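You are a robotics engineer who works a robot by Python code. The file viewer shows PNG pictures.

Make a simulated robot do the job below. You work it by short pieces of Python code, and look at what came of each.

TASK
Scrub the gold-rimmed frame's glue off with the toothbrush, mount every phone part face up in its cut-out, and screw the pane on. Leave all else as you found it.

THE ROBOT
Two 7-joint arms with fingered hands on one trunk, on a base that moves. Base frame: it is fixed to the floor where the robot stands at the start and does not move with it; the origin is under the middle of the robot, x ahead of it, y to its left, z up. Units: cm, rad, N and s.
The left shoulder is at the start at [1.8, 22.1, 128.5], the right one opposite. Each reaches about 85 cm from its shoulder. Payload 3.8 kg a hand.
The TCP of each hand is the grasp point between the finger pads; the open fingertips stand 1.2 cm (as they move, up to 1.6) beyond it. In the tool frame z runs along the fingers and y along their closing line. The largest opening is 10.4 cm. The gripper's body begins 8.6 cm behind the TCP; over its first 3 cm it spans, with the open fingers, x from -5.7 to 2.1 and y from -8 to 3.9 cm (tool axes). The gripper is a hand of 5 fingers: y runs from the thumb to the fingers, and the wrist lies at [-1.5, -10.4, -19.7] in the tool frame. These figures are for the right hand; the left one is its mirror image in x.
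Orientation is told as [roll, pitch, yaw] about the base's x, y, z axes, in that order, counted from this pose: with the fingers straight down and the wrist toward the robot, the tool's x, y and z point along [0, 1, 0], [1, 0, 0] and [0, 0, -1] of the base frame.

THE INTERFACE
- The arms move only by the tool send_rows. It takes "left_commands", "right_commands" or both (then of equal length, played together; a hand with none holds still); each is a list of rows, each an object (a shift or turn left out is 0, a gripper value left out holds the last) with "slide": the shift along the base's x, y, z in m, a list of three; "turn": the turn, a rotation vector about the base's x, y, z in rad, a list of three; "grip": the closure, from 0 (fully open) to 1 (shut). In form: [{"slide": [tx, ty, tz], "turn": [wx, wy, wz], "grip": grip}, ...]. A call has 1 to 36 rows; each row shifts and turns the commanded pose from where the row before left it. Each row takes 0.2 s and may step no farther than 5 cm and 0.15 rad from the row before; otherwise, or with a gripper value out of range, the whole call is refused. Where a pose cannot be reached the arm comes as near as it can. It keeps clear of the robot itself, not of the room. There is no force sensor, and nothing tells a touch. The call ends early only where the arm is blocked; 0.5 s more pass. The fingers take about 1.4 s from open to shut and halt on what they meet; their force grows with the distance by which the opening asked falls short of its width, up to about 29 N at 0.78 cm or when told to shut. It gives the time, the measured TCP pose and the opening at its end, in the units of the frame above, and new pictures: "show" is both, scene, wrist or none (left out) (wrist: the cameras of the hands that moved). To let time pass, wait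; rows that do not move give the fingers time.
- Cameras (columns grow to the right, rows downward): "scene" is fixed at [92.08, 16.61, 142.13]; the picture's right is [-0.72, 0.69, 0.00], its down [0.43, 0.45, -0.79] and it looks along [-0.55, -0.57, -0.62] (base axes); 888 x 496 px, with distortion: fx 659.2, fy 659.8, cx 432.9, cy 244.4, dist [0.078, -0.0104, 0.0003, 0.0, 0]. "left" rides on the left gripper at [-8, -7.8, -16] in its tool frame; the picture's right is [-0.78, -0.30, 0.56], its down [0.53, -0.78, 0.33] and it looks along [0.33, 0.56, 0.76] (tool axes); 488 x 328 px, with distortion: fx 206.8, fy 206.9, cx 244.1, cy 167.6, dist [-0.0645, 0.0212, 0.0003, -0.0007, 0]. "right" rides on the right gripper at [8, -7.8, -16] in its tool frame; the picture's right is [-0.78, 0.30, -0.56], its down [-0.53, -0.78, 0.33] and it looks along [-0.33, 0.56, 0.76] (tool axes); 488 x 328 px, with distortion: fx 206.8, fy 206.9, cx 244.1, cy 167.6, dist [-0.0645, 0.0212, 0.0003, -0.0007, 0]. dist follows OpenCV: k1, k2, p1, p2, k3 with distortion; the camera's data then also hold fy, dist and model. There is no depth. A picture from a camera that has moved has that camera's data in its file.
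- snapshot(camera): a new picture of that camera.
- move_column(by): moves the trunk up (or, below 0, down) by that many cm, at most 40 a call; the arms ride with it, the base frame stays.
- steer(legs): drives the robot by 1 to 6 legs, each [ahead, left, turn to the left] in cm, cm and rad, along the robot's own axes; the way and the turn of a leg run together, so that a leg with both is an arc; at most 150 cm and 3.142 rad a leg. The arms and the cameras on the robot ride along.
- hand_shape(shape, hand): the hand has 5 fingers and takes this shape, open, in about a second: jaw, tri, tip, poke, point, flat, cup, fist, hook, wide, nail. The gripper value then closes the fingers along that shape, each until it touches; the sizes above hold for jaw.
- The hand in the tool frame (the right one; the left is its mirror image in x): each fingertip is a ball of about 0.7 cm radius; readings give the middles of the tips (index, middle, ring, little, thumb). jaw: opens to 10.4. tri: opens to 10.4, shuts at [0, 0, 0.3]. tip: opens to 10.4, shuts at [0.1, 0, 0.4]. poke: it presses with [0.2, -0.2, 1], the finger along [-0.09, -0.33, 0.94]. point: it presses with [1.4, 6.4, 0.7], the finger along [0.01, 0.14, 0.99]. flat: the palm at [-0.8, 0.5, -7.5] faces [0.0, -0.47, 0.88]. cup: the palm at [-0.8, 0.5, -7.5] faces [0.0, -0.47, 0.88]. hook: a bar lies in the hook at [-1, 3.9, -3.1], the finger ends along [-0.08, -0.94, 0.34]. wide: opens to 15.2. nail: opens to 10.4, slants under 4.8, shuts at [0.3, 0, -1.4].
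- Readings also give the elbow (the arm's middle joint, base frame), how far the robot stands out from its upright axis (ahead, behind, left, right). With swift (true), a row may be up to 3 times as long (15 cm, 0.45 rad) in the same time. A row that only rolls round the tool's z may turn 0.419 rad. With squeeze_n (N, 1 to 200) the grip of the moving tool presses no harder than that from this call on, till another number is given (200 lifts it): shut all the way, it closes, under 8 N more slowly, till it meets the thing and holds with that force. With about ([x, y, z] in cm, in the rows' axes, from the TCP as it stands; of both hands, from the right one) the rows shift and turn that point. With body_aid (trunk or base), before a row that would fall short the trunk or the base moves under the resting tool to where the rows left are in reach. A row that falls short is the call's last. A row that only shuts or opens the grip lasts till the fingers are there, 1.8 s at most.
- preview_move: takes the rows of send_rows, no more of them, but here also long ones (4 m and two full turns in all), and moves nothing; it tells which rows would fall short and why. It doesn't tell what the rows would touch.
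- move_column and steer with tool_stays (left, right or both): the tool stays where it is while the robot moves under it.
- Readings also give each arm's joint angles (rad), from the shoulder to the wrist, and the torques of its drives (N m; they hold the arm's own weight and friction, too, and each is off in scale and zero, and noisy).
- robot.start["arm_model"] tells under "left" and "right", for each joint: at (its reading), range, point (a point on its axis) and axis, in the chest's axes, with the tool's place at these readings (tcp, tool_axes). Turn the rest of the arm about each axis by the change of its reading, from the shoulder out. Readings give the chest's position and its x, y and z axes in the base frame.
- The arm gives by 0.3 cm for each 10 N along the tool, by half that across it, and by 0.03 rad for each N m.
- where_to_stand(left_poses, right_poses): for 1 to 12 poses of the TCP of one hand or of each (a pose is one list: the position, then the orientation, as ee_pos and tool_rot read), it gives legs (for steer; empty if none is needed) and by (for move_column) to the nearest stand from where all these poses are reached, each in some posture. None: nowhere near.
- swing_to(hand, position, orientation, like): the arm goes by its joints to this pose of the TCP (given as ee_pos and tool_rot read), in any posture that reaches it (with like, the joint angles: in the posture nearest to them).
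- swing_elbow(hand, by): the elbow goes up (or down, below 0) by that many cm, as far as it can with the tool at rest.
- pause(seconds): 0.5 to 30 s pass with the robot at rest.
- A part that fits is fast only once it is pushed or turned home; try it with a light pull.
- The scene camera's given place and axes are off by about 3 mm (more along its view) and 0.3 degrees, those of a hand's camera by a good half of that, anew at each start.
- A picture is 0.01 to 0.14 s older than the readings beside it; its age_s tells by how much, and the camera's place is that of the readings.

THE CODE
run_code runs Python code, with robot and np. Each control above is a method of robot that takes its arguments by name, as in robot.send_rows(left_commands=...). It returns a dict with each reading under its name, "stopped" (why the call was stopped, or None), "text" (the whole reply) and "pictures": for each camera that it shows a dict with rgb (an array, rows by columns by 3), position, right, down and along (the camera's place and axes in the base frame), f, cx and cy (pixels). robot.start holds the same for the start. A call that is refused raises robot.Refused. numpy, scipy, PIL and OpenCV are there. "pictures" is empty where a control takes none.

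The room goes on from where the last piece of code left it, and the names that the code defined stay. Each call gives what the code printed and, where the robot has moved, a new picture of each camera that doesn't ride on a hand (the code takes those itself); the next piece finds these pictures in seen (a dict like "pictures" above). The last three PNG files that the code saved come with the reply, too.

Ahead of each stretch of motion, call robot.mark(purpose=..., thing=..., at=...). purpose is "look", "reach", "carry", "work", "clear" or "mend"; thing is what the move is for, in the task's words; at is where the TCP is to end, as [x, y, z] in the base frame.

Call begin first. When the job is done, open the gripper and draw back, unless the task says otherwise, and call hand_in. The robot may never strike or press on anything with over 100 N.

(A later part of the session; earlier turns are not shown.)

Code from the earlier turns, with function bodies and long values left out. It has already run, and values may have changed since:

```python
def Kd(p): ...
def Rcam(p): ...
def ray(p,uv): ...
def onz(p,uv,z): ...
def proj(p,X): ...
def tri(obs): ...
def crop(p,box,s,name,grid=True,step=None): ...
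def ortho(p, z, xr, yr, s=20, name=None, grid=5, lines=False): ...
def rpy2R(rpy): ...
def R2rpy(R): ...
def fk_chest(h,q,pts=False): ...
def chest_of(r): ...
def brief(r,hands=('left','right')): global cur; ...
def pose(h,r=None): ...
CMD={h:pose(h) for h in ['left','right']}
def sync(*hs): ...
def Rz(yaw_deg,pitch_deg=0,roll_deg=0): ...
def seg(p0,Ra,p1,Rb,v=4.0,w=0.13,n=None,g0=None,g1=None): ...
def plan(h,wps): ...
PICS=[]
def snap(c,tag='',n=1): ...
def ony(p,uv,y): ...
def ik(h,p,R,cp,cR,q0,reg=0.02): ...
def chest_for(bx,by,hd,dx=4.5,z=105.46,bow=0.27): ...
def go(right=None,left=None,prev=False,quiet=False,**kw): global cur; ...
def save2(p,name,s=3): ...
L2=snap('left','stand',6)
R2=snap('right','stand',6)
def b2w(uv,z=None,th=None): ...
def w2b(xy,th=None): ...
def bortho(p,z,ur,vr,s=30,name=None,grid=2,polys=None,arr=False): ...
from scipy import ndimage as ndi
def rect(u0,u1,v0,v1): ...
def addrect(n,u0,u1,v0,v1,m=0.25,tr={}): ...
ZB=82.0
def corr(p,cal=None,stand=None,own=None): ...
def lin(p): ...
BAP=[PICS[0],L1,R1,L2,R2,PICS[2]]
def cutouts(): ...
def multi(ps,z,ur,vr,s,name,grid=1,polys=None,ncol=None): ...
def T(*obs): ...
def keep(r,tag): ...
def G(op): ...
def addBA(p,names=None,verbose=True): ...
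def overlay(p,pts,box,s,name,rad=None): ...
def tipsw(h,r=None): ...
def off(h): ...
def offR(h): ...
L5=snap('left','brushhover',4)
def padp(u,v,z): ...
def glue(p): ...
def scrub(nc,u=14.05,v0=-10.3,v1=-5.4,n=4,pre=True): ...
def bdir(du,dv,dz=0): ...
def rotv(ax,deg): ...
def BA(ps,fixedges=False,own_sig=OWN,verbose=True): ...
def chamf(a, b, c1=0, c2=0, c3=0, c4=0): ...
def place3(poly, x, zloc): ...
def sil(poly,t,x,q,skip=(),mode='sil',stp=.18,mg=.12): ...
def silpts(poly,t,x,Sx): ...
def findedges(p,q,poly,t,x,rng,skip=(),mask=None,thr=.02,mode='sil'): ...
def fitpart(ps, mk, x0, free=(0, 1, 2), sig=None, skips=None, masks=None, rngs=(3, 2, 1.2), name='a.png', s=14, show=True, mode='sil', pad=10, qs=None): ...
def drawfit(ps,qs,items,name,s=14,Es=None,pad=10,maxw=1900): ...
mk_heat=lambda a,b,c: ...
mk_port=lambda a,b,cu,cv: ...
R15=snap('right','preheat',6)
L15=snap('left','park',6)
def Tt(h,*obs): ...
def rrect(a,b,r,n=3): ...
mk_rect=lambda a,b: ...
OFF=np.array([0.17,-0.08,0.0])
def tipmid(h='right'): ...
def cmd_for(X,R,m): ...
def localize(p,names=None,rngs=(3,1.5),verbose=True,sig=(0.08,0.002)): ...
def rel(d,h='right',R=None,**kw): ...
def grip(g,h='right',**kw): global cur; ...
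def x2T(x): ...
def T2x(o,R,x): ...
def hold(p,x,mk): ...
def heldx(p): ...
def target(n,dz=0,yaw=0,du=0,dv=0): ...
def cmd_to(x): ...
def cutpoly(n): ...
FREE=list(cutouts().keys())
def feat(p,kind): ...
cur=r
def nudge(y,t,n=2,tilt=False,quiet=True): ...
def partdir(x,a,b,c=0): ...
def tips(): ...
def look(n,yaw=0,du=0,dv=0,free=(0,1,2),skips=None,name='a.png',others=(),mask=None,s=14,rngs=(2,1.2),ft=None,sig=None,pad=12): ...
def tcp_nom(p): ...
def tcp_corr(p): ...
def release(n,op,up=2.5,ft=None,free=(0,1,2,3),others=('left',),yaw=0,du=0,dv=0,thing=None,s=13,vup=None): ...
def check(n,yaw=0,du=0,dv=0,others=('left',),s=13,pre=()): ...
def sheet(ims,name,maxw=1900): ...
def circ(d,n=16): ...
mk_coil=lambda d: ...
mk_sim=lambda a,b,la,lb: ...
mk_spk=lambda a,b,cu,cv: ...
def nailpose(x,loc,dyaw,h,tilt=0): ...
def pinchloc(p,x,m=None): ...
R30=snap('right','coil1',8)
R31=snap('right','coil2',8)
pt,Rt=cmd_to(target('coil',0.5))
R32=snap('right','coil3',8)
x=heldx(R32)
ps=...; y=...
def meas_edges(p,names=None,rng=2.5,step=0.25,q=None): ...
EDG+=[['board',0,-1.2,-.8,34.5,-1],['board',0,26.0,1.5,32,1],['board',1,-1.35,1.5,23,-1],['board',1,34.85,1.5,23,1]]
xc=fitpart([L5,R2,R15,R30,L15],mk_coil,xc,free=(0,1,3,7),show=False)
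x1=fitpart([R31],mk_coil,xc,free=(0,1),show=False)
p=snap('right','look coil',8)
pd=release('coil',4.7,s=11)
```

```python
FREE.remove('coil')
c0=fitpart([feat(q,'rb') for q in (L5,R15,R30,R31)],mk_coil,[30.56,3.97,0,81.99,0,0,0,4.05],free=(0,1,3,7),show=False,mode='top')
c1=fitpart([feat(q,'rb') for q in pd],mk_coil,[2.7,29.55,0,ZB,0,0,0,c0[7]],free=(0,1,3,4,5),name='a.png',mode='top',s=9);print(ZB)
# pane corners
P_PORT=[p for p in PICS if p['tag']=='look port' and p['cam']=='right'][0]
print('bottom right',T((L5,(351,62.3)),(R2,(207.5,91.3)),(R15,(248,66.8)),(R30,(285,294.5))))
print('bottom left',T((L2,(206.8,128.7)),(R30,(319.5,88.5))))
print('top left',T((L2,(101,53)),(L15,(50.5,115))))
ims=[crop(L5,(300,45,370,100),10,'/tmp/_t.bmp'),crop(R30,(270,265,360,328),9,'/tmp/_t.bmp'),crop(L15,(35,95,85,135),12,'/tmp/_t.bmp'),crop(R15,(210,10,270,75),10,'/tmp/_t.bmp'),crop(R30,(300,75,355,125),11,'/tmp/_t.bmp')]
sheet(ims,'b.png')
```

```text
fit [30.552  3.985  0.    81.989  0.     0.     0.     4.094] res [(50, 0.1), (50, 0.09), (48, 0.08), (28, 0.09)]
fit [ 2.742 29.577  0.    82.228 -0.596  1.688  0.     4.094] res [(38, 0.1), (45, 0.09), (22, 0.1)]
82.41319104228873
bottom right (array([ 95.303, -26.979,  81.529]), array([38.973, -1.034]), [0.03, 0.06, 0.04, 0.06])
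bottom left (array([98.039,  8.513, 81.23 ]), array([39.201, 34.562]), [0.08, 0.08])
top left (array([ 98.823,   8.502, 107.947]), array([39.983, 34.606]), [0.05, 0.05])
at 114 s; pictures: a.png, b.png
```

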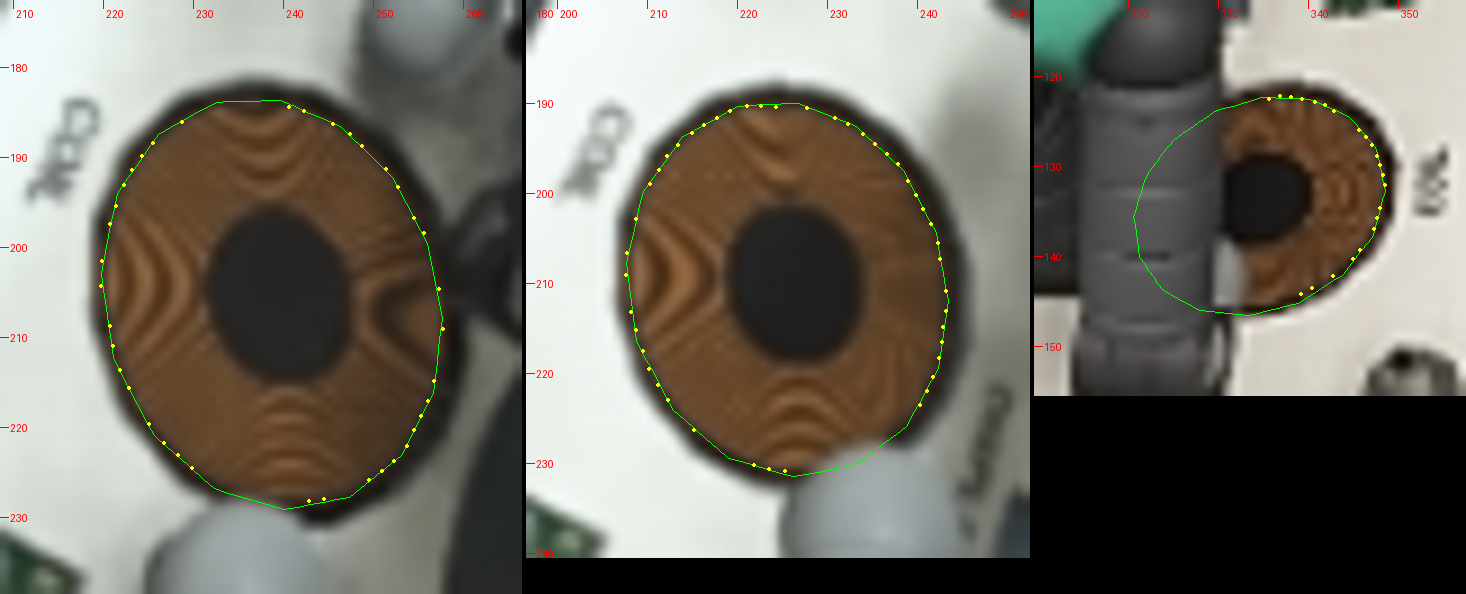

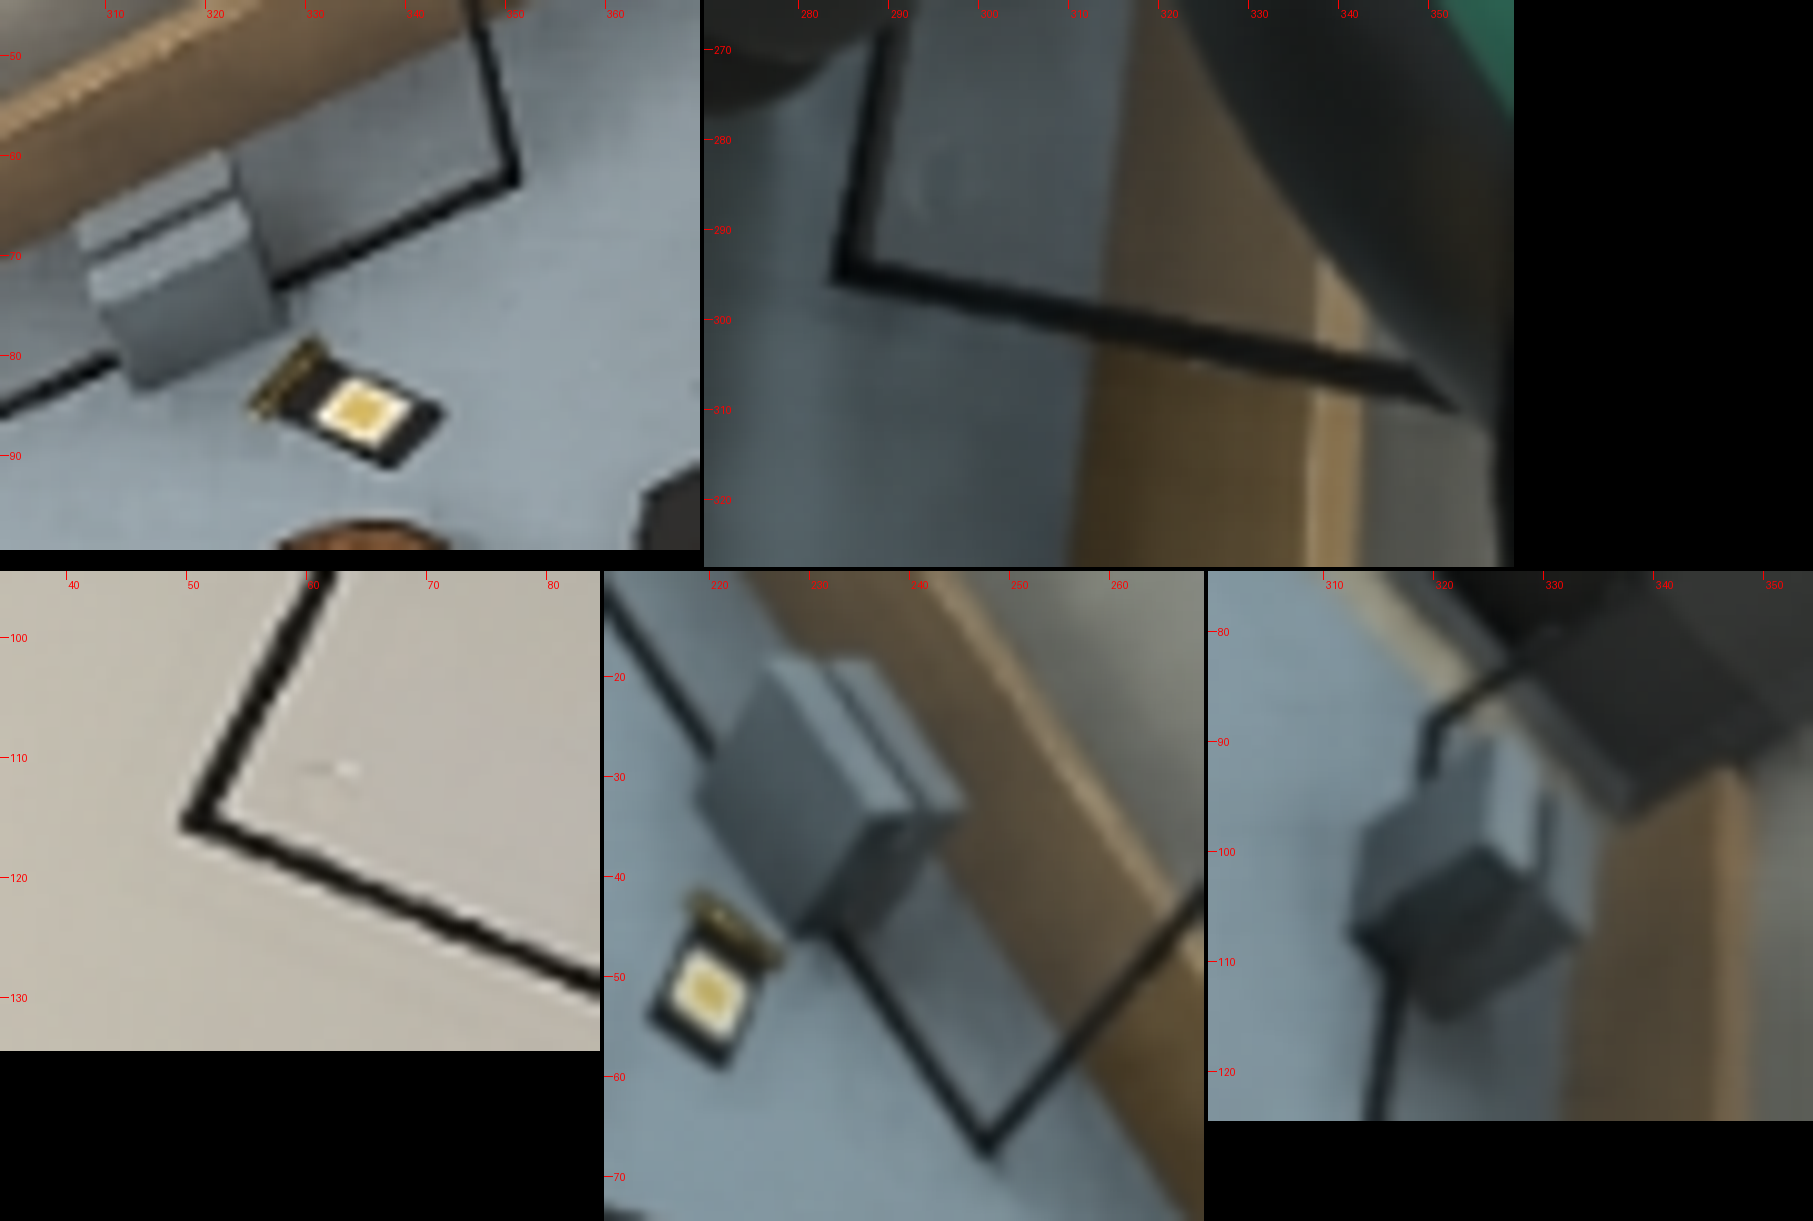

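```python
ZM=81.07
xs=fitpart([L5,R2,R15,L15],mk_sim,[35.8,2.9,-56.5,ZM,0,0,.12,1.42,3.42,1.75,.35],free=(0,1,2),show=False,rngs=(1,1))
pp,Rp=nailpose(xs,(0,-.5),0,1.2,tilt=8)
print(pp,np.degrees(R2rpy(Rp)),Rp[:,2])
def handpts(P,R,shape='nail',ty=1.85):
    L=[((8.4,-8.5,-17),2.4,'cam'),((2.1,3.9,-8.6),0,'corner+'),((-5.7,3.9,-8.6),0,'corner-'),((-5.7,-8,-11.6),0,'heel-'),((2.1,-8,-11.6),0,'heel+'),((-1.5,-10.4,-19.7),5,'wrist'),((-1.5,-6,-14.5),4.5,'cuff'),((-5,3,-4.5),.8,'little')]
    if shape=='nail': L+=[((.6,ty+3.35,-4.1),.8,'PIP'),((.1,ty+1.8,-1.75),.75,'DIP'),((0,-ty-2.3,-2),.85,'IP')]
    for a,r,n in L:
        X=P+R@np.array(a);print('  ',n,np.round(w2b(X),1),'z %.1f r %.1f'%(X[2],r))
handpts(pp+OFF-[0,0,1.2],Rp)
p,R=CMD['right']
w=[dict(p=p+[2,-2,2],n=1),dict(p=pp+[-7,1,3.8],R=Rp,g0=G(4.7),g=G(2.3),w=.145),dict(p=pp+[-1,0,2.2],v=3),dict(p=pp,v=1.2)]
go(right=w,prev=True)
cp,cR=chest_of(cur);print(ik('right',pp,Rp,cp,cR,np.array(cur['right_joint angles'])))
```

```text
fit [ 35.831   2.857 -55.429  81.07    0.      0.      0.12    1.42    3.42    1.75    0.35 ] res [(43, 0.16), (33, 0.1), (44, 0.1), (46, 0.18)]
[ 91.844 -23.142  81.516] [  8.      0.    -59.471] [ 0.12   0.071 -0.99 ]
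   cam [35.5 12.9] z 98.3 r 2.4
   corner+ [38.4 -0.2] z 89.1 r 0.0
   corner- [32.  -4.6] z 88.0 r 0.0
   heel- [24.9  4.9] z 91.0 r 0.0
   heel+ [31.3  9.3] z 92.1 r 0.0
   wrist [26.   8.6] z 99.6 r 5.0
   cuff [29.1  5.4] z 94.5 r 4.5
   little [32.5 -3.2] z 84.1 r 0.8
   PIP [38.4 -1.8] z 84.5 r 0.8
   DIP [37.4 -0.6] z 82.1 r 0.8
   IP [32.8  5.7] z 82.3 r 0.8
preview 25 every row is in reach
right fingertips at the last pose, as now bent (base frame): [[93.5, -26.0, 82.7], [90.5, -23.7, 86.1], [88.9, -24.3, 86.6], [87.7, -24.9, 87.1], [90.2, -20.6, 82.8]]
(array([ 1.951,  0.407, -1.879,  1.184,  1.141, -1.577,  2.143]), np.float64(5.433691021051416e-05))
at 114 s; pictures: scene
```

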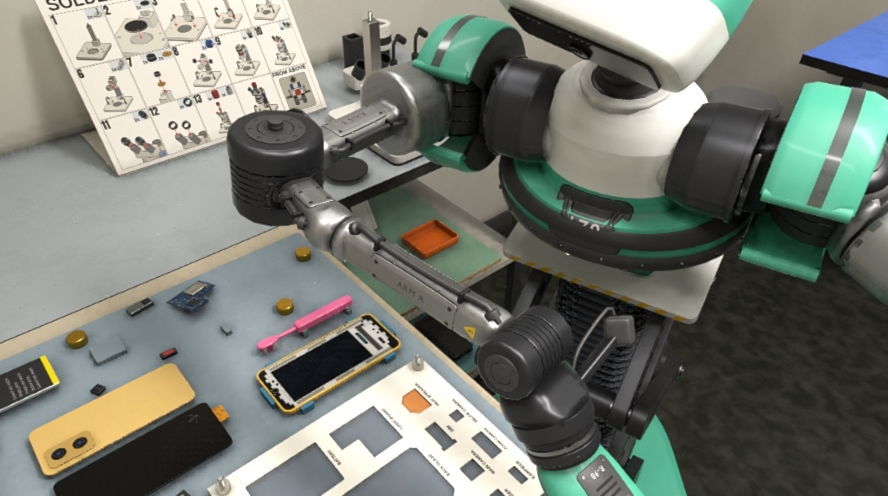

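```python
pp,Rp=nailpose(xs,(0,-.7),0,1.2,tilt=8)
robot.mark(purpose='reach',thing='SIM',at=list(map(float,pp-[0,0,1.2])))
p,R=CMD['right']
go(right=[dict(p=p+[2,-2,2],n=1),dict(p=pp+[-7,0,3.8],R=Rp,g0=G(4.7),g=G(2.3),w=.145),dict(p=pp+[-2.5,-1.3,1.6],v=3),dict(p=pp+partdir(xs,0,-1.0,.3),v=1.2)]);tips()
R33=snap('right','sim1',8);localize(R33,FREE)
x1=fitpart([R33],mk_sim,xs,name='b.png',rngs=(1.5,1));print(pinchloc(R33,x1))
crop(R33,(0,0,488,328),3.4,'a.png')
L33=snap('left','sim1',6);crop(L33,(150,0,300,120),8,'c.png')
```

```text
right t 119.3 pos [ 91.09 -23.95  81.58] err [ 0.28 -0.2  -0.24] rpy [  7.6   0.2 -59.4] open 2.34 elbow [62.67, -43.55, 105.69] q [1.885, 0.464, -1.766, 1.246, 1.051, -1.639, 2.131] chest [24.38, -19.53, 105.94]
tips [0.15, 1.88, -1.34] [0.21, -1.92, -1.49] gap 3.8
loc right 20 res 0.09 [-0.084  0.041 -0.009] [-0.008 -0.021 -0.006]
fit [ 35.861   2.819 -54.88   81.07    0.      0.      0.12    1.42    3.42    1.75    0.35 ] res [(33, 0.13)]
[ 0.057 -1.616  1.283]
at 119 s; pictures: scene, b.png, a.png, c.png
```

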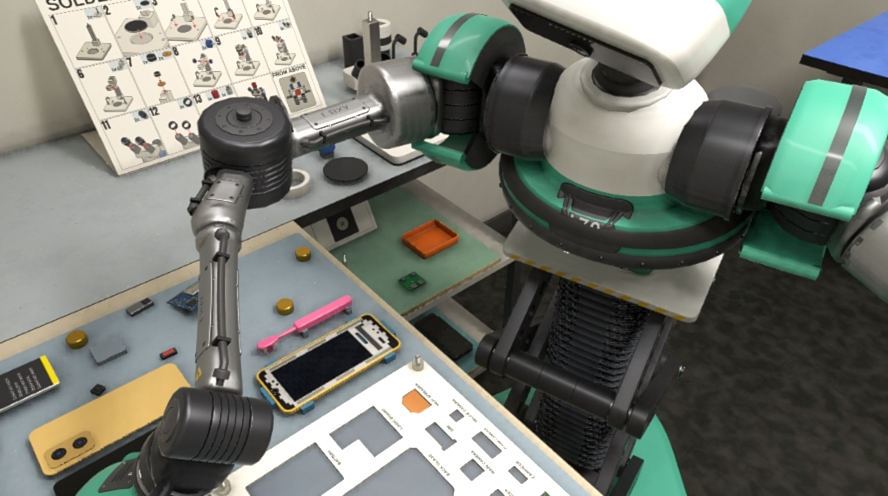

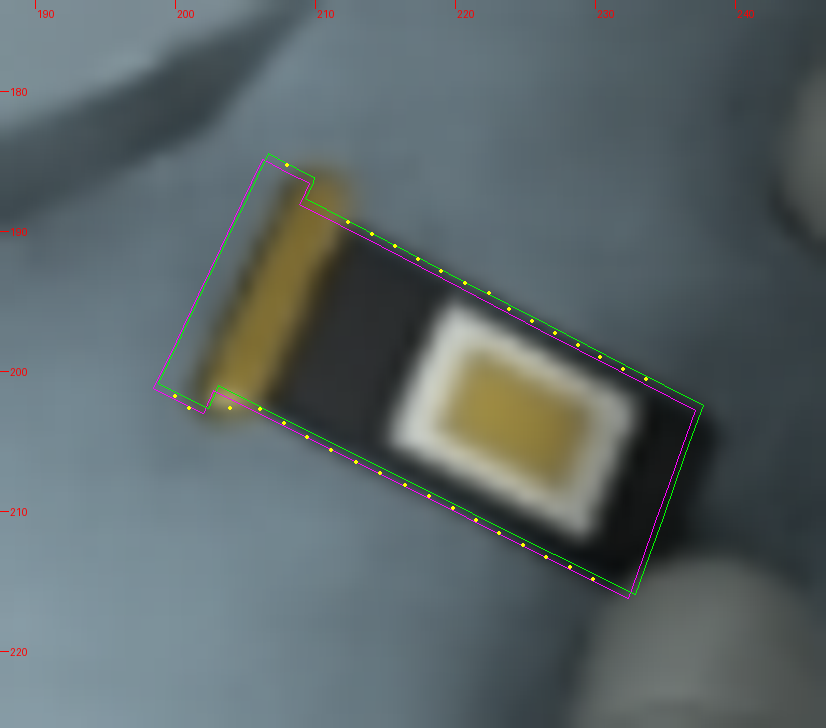

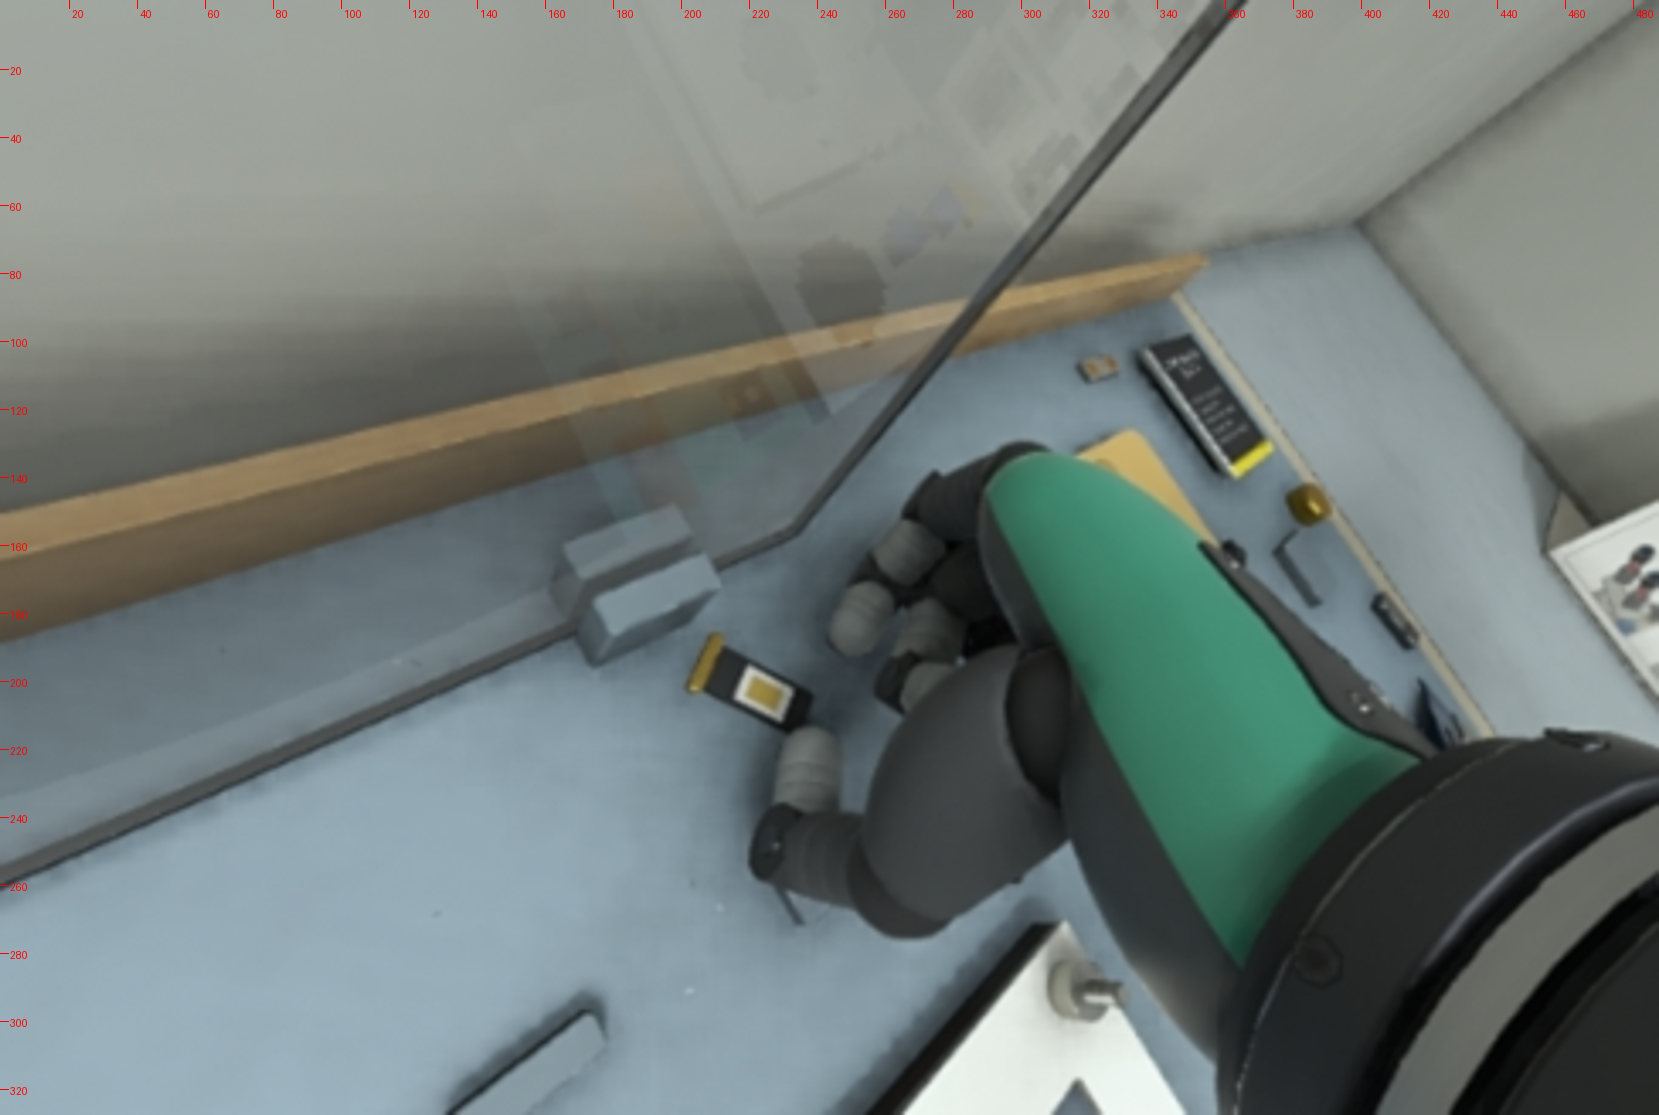

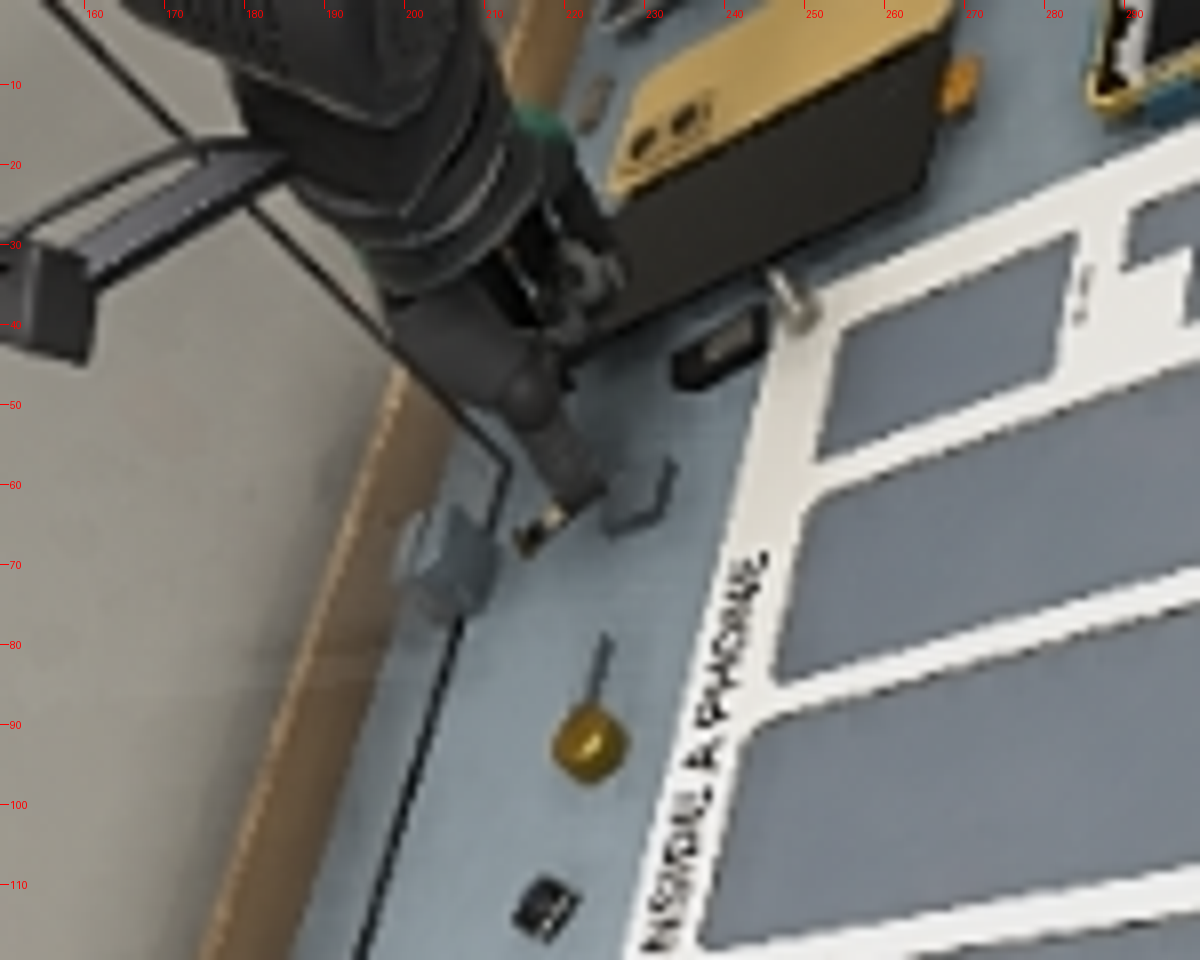

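```python
x0=x1.copy();x0[:2]+=w2b(b2w(x1[:2],0)+partdir(x1,0,-.15))-x1[:2]
x1=fitpart([R33],mk_sim,x0,name='c.png',rngs=(1.2,1));d=pinchloc(R33,x1);print(d)
p=CMD['right'][0];dd=partdir(x1,-d[0],-0.72-d[1])
go(right=[dict(p=p+dd+[0,0,-.8],n=2),dict(p=p+dd+[0,0,-d[2]-.06],n=2)]);tips()
grip(1,squeeze_n=5)
R34=snap('right','sim2',8)
x2=fitpart([R34],mk_sim,x1,name='b.png',rngs=(2,1));print(pinchloc(R34,x2))
crop(R34,(170,110,320,260),7,'a.png')
```

```text
fit [ 35.704   2.712 -55.211  81.07    0.      0.      0.12    1.42    3.42    1.75    0.35 ] res [(42, 0.07)]
[ 0.068 -1.425  1.283]
right t 120.4 pos [ 91.67 -23.53  80.52] err [ 0.29 -0.2   0.05] rpy [  7.8   0.2 -59.3] open 2.34 elbow [62.88, -42.29, 105.19] q [1.861, 0.435, -1.766, 1.196, 1.038, -1.614, 2.124] chest [24.34, -19.51, 105.95]
tips [0.15, 1.88, -1.34] [0.33, -1.95, -1.49] gap 3.83
grip 122.0 open 0.78 [0.33, 1.07, -1.32] [-0.87, -0.36, -5.26] [0.24, -1.44, -1.42] pos [91.59, -23.52, 80.32] None
fit [ 35.742   2.623 -56.076  81.07    0.      0.      0.12    1.42    3.42    1.75    0.35 ] res [(31, 0.11)]
[ 0.119 -0.722  0.052]
at 122 s; pictures: scene, c.png, b.png, a.png
```

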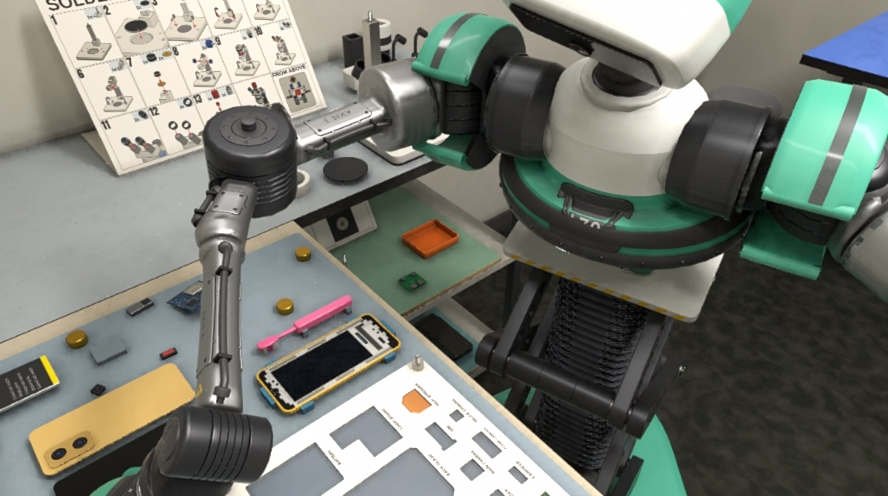

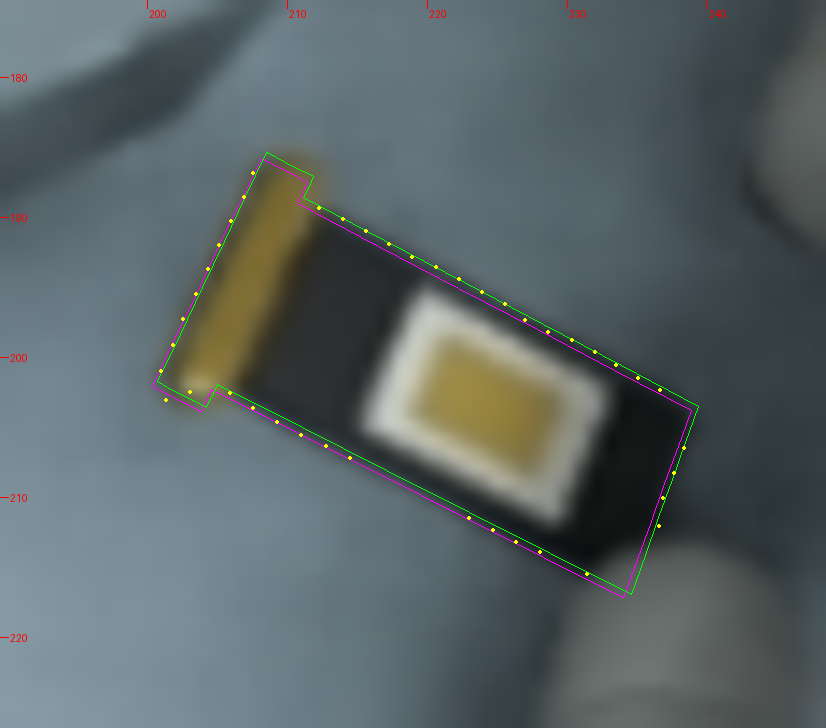

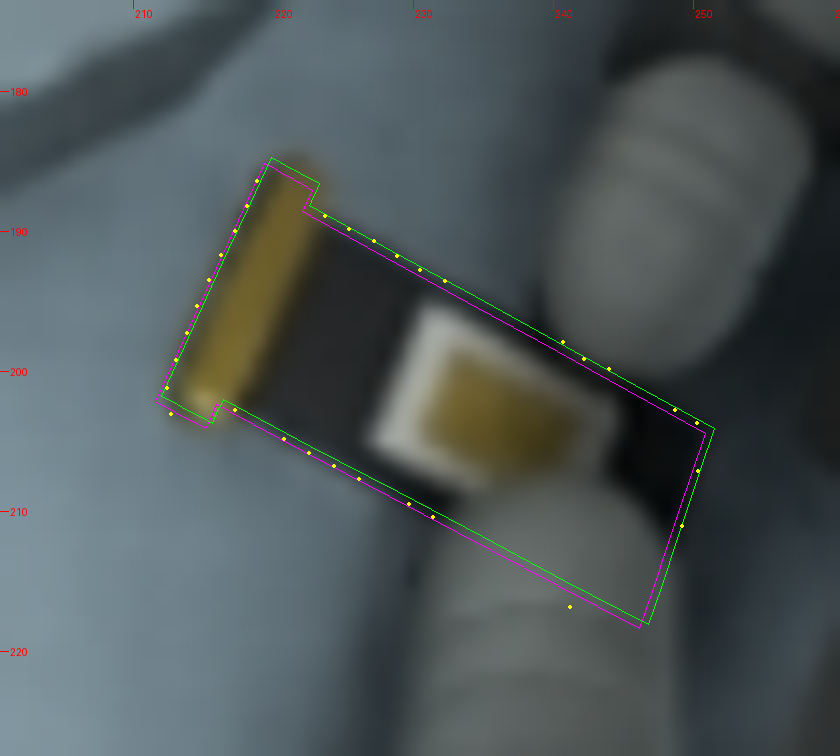

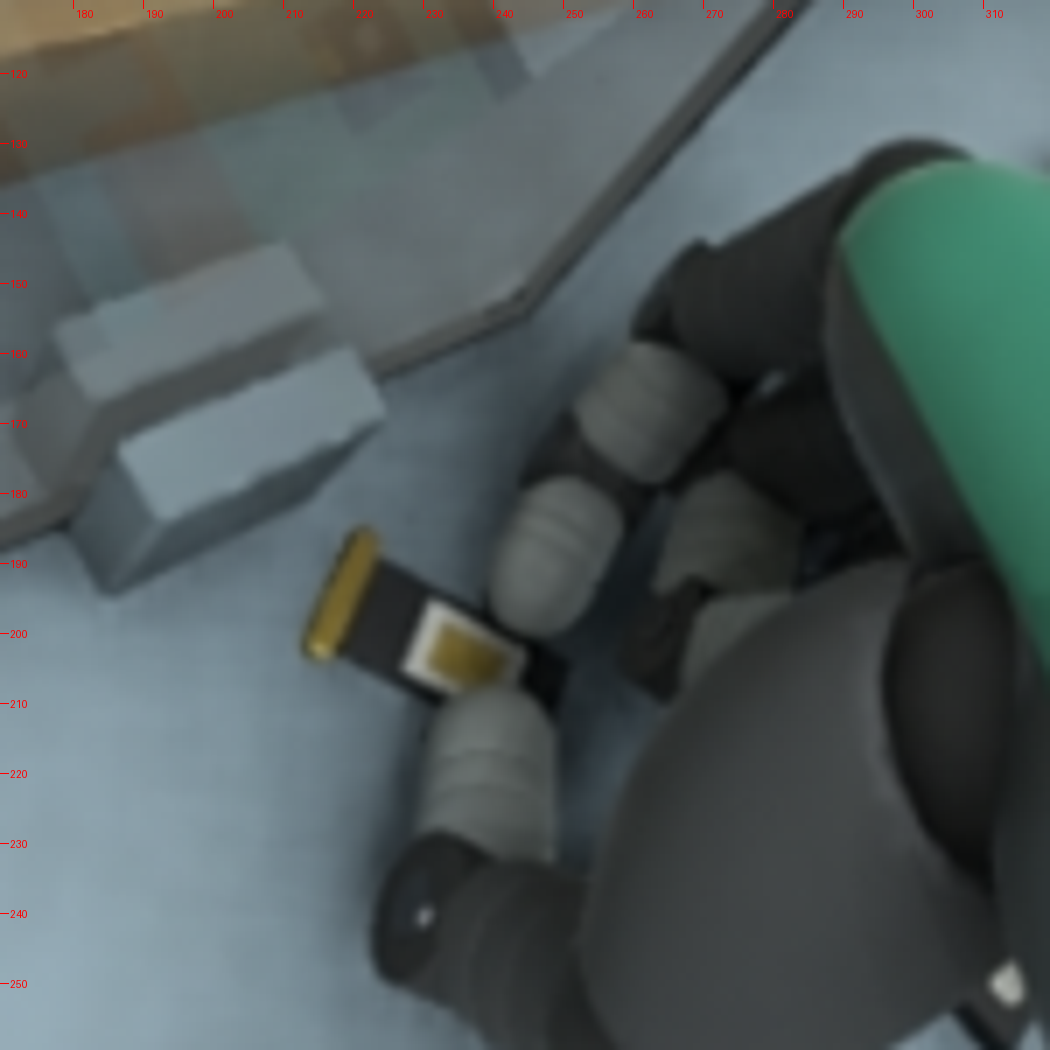

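```python
OFF=np.array([0.2,-0.13,-0.15])
hold(R34,x2,mk_sim)
pt,Rt=cmd_to(target('sim',0.6));print(pt,np.degrees(R2rpy(Rt)))
robot.mark(purpose='carry',thing='SIM',at=list(map(float,pt)))
p,R=CMD['right']
go(right=[dict(p=p+[0,0,.5],n=2),dict(p=p+partdir(x2,0,-1.0,2.1),n=2)]);tips()
R35=snap('right','sim3',8)
x=heldx(R35);y=fitpart([R35],mk_sim,x,name='b.png',rngs=(2,1));print(x)
sheet([crop(q,(200,170,270,230),12,'/tmp/_t.bmp') for q in (R34,R35)],'a.png')
```

```text
in tool [ 0.86  -0.189 -0.592]
[ 61.287 -15.166  82.462] [ 7.59   0.105 -3.302]
right t 123.3 pos [ 90.54 -24.02  82.34] err [ 0.03 -0.19 -0.23] rpy [  7.7   0.1 -59.3] open 0.77 elbow [62.62, -43.72, 106.41] q [1.927, 0.478, -1.789, 1.283, 1.08, -1.648, 2.143] chest [24.39, -19.43, 105.59]
tips [0.33, 1.07, -1.32] [0.24, -1.44, -1.42] gap 2.51
fit [ 34.712   2.071 -58.201  83.243   0.103   0.061   0.12    1.42    3.42    1.75    0.35 ] res [(29, 0.14)]
[ 34.771   2.133 -56.142  83.243   0.103   0.061   0.12    1.42    3.42    1.75    0.35 ]
at 123 s; pictures: scene, b.png, a.png
```

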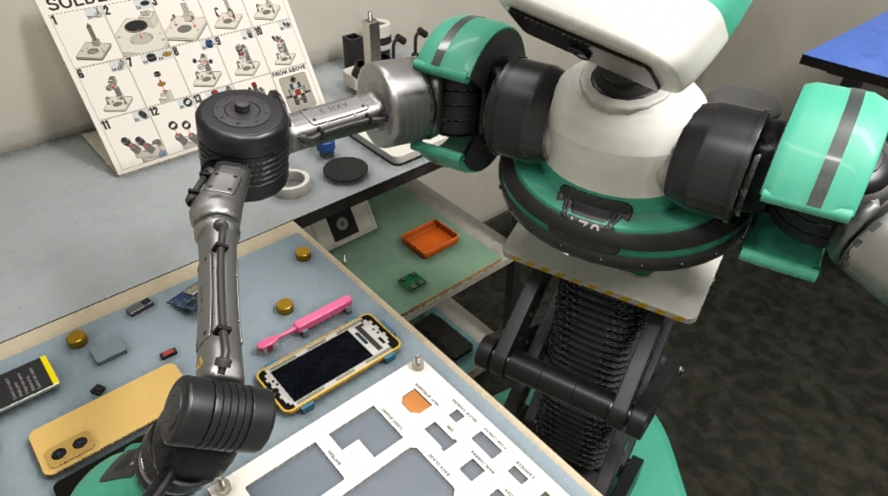

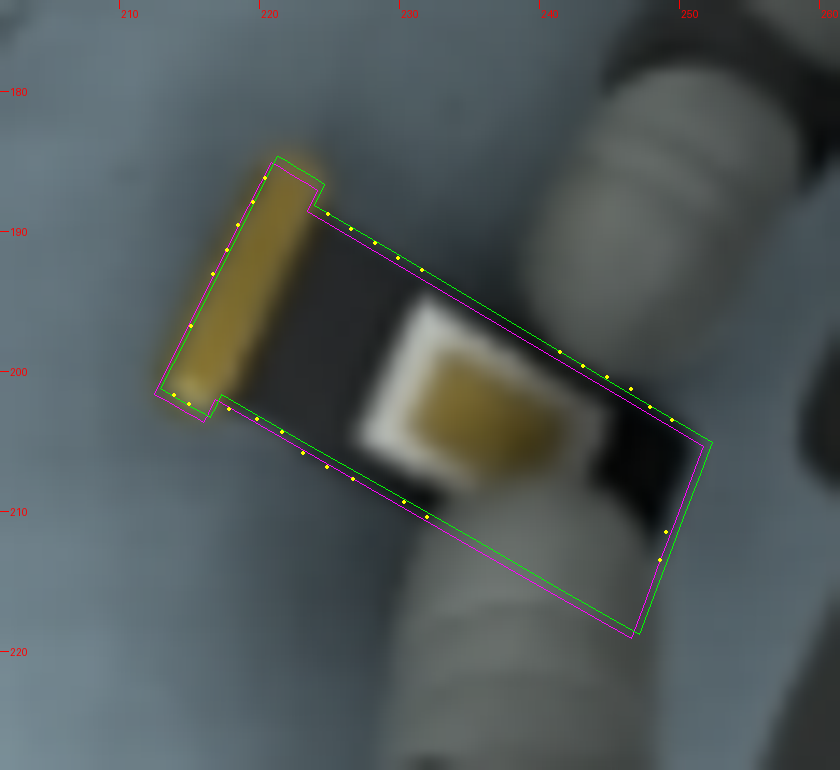

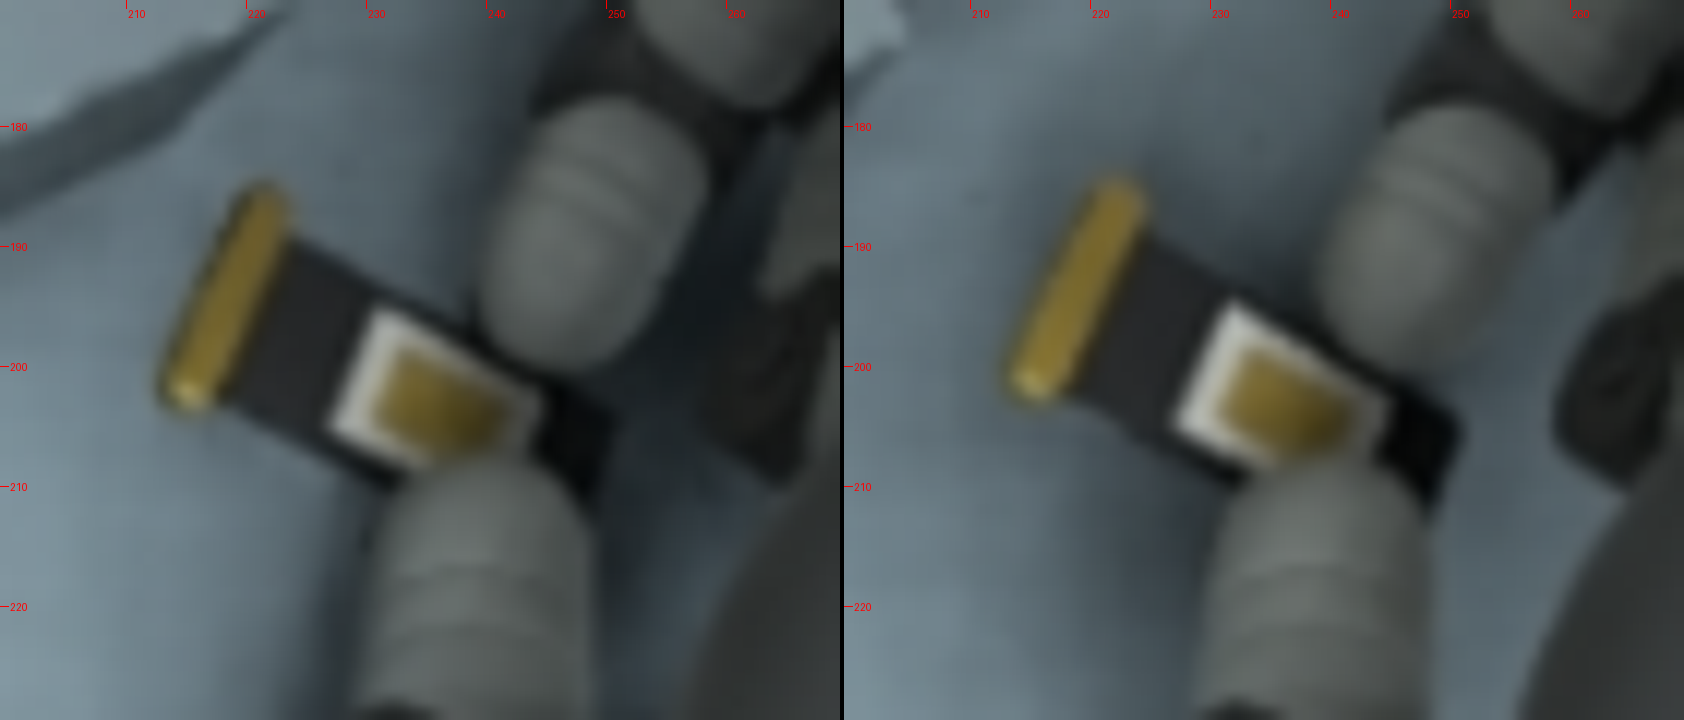

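```python
p,R=CMD['right']
wc=[dict(p=p+[-2.5,0,3],n=1),dict(p=pt+[1.5,0,2.8],R=Rt),dict(p=pt+[0,0,1],n=1),dict(p=pt,n=2)]
go(right=wc,prev=True);go(right=wc)
ps,y=look('sim',others=['left','scene'],free=(0,1,2,3,4),sig={4:5})
```

```text
preview 12 every row is in reach
right fingertips at the last pose, as now bent (base frame): [[62.5, -15.2, 83.7], [61.0, -16.8, 87.5], [60.7, -18.5, 88.0], [60.6, -19.7, 88.4], [60.1, -15.1, 83.9]]
right t 126.4 pos [ 61.6  -15.36  82.31] err [ 0.31 -0.19 -0.15] rpy [ 7.4  0.5 -3.4] open 0.71 elbow [61.68, -49.41, 107.66] q [1.991, 0.679, -1.799, 2.424, 0.934, -1.611, 2.135] chest [24.42, -19.43, 105.54]
loc right 462 res 0.06 [-0.098  0.082  0.051] [-0.059  0.019  0.053]
loc left 636 res 0.09 [-0.006  0.055 -0.074] [ 0.097  0.034 -0.027]
carried [ 4.3    8.997 -0.073 82.922 -0.307  0.239]
fit [ 4.255  8.981  1.404 82.908 -0.758  0.239  0.12   1.42   3.42   1.75   0.35 ] res [(30, 0.25), (37, 0.48), (30, 0.15)]
to go (u,v,yaw,height) [-0.036  0.027] -1.4 0.495
at 126 s; pictures: scene, a.png
```

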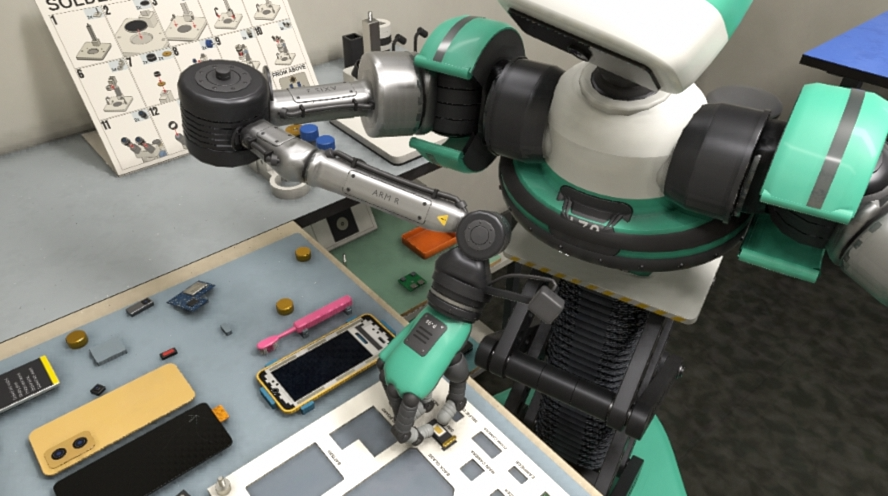

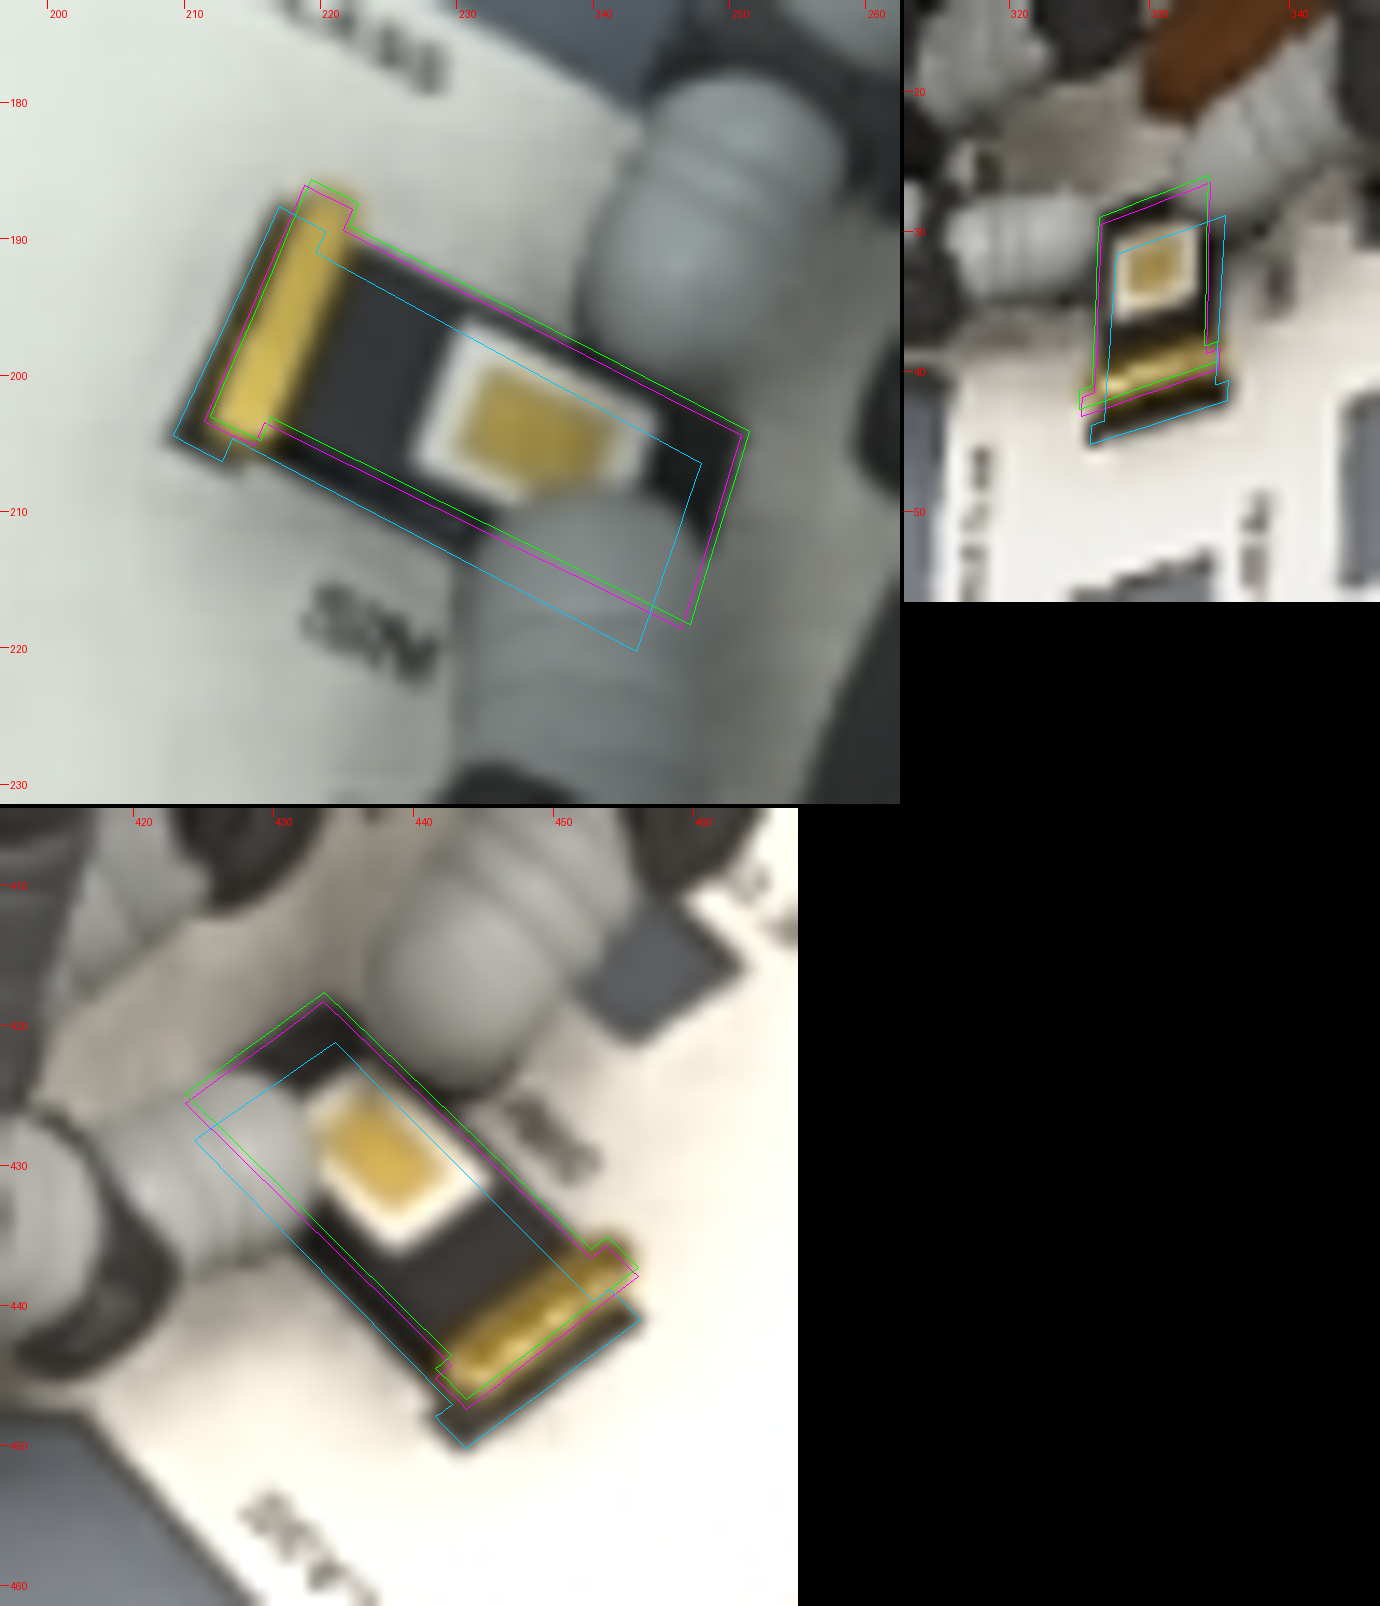

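```python
import inspect
print(FREE)
for k,v in cutouts().items(): print(k,np.round(v,3))
```

```text
['battery', 'logic', 'glass', 'frame', 'display', 'speaker', 'buzzer', 'ear', 'main', 'zoom', 'sim', 'selfie']
battery [14.849 22.958  1.06   6.775]
logic [ 7.355 13.276  1.157  6.671 11.183  3.773]
glass [ 7.055 22.756  8.047 15.158]
frame [ 6.627 23.179 16.151 23.811]
display [ 7.173 23.046 24.913 32.231  6.072 26.403 28.728]
coil [ 0.496  4.969 27.306 31.815]
speaker [ 2.968  5.293 21.919 26.034]
port [ 0.266  1.795 20.53  26.236]
buzzer [ 3.709  4.939 17.324 20.245]
ear [ 0.622  1.645 16.579 18.604]
main [ 3.364  5.284 13.232 15.159]
zoom [ 0.367  1.89  11.338 14.666]
sim [ 3.452  4.987  7.244 10.77 ]
selfie [0.469 1.792 7.543 8.869]
heat [2.258 4.784 2.253 5.372]
board [-1.171 25.784 -1.187 34.778]
at 126 s; pictures: none, as the robot has not moved
```

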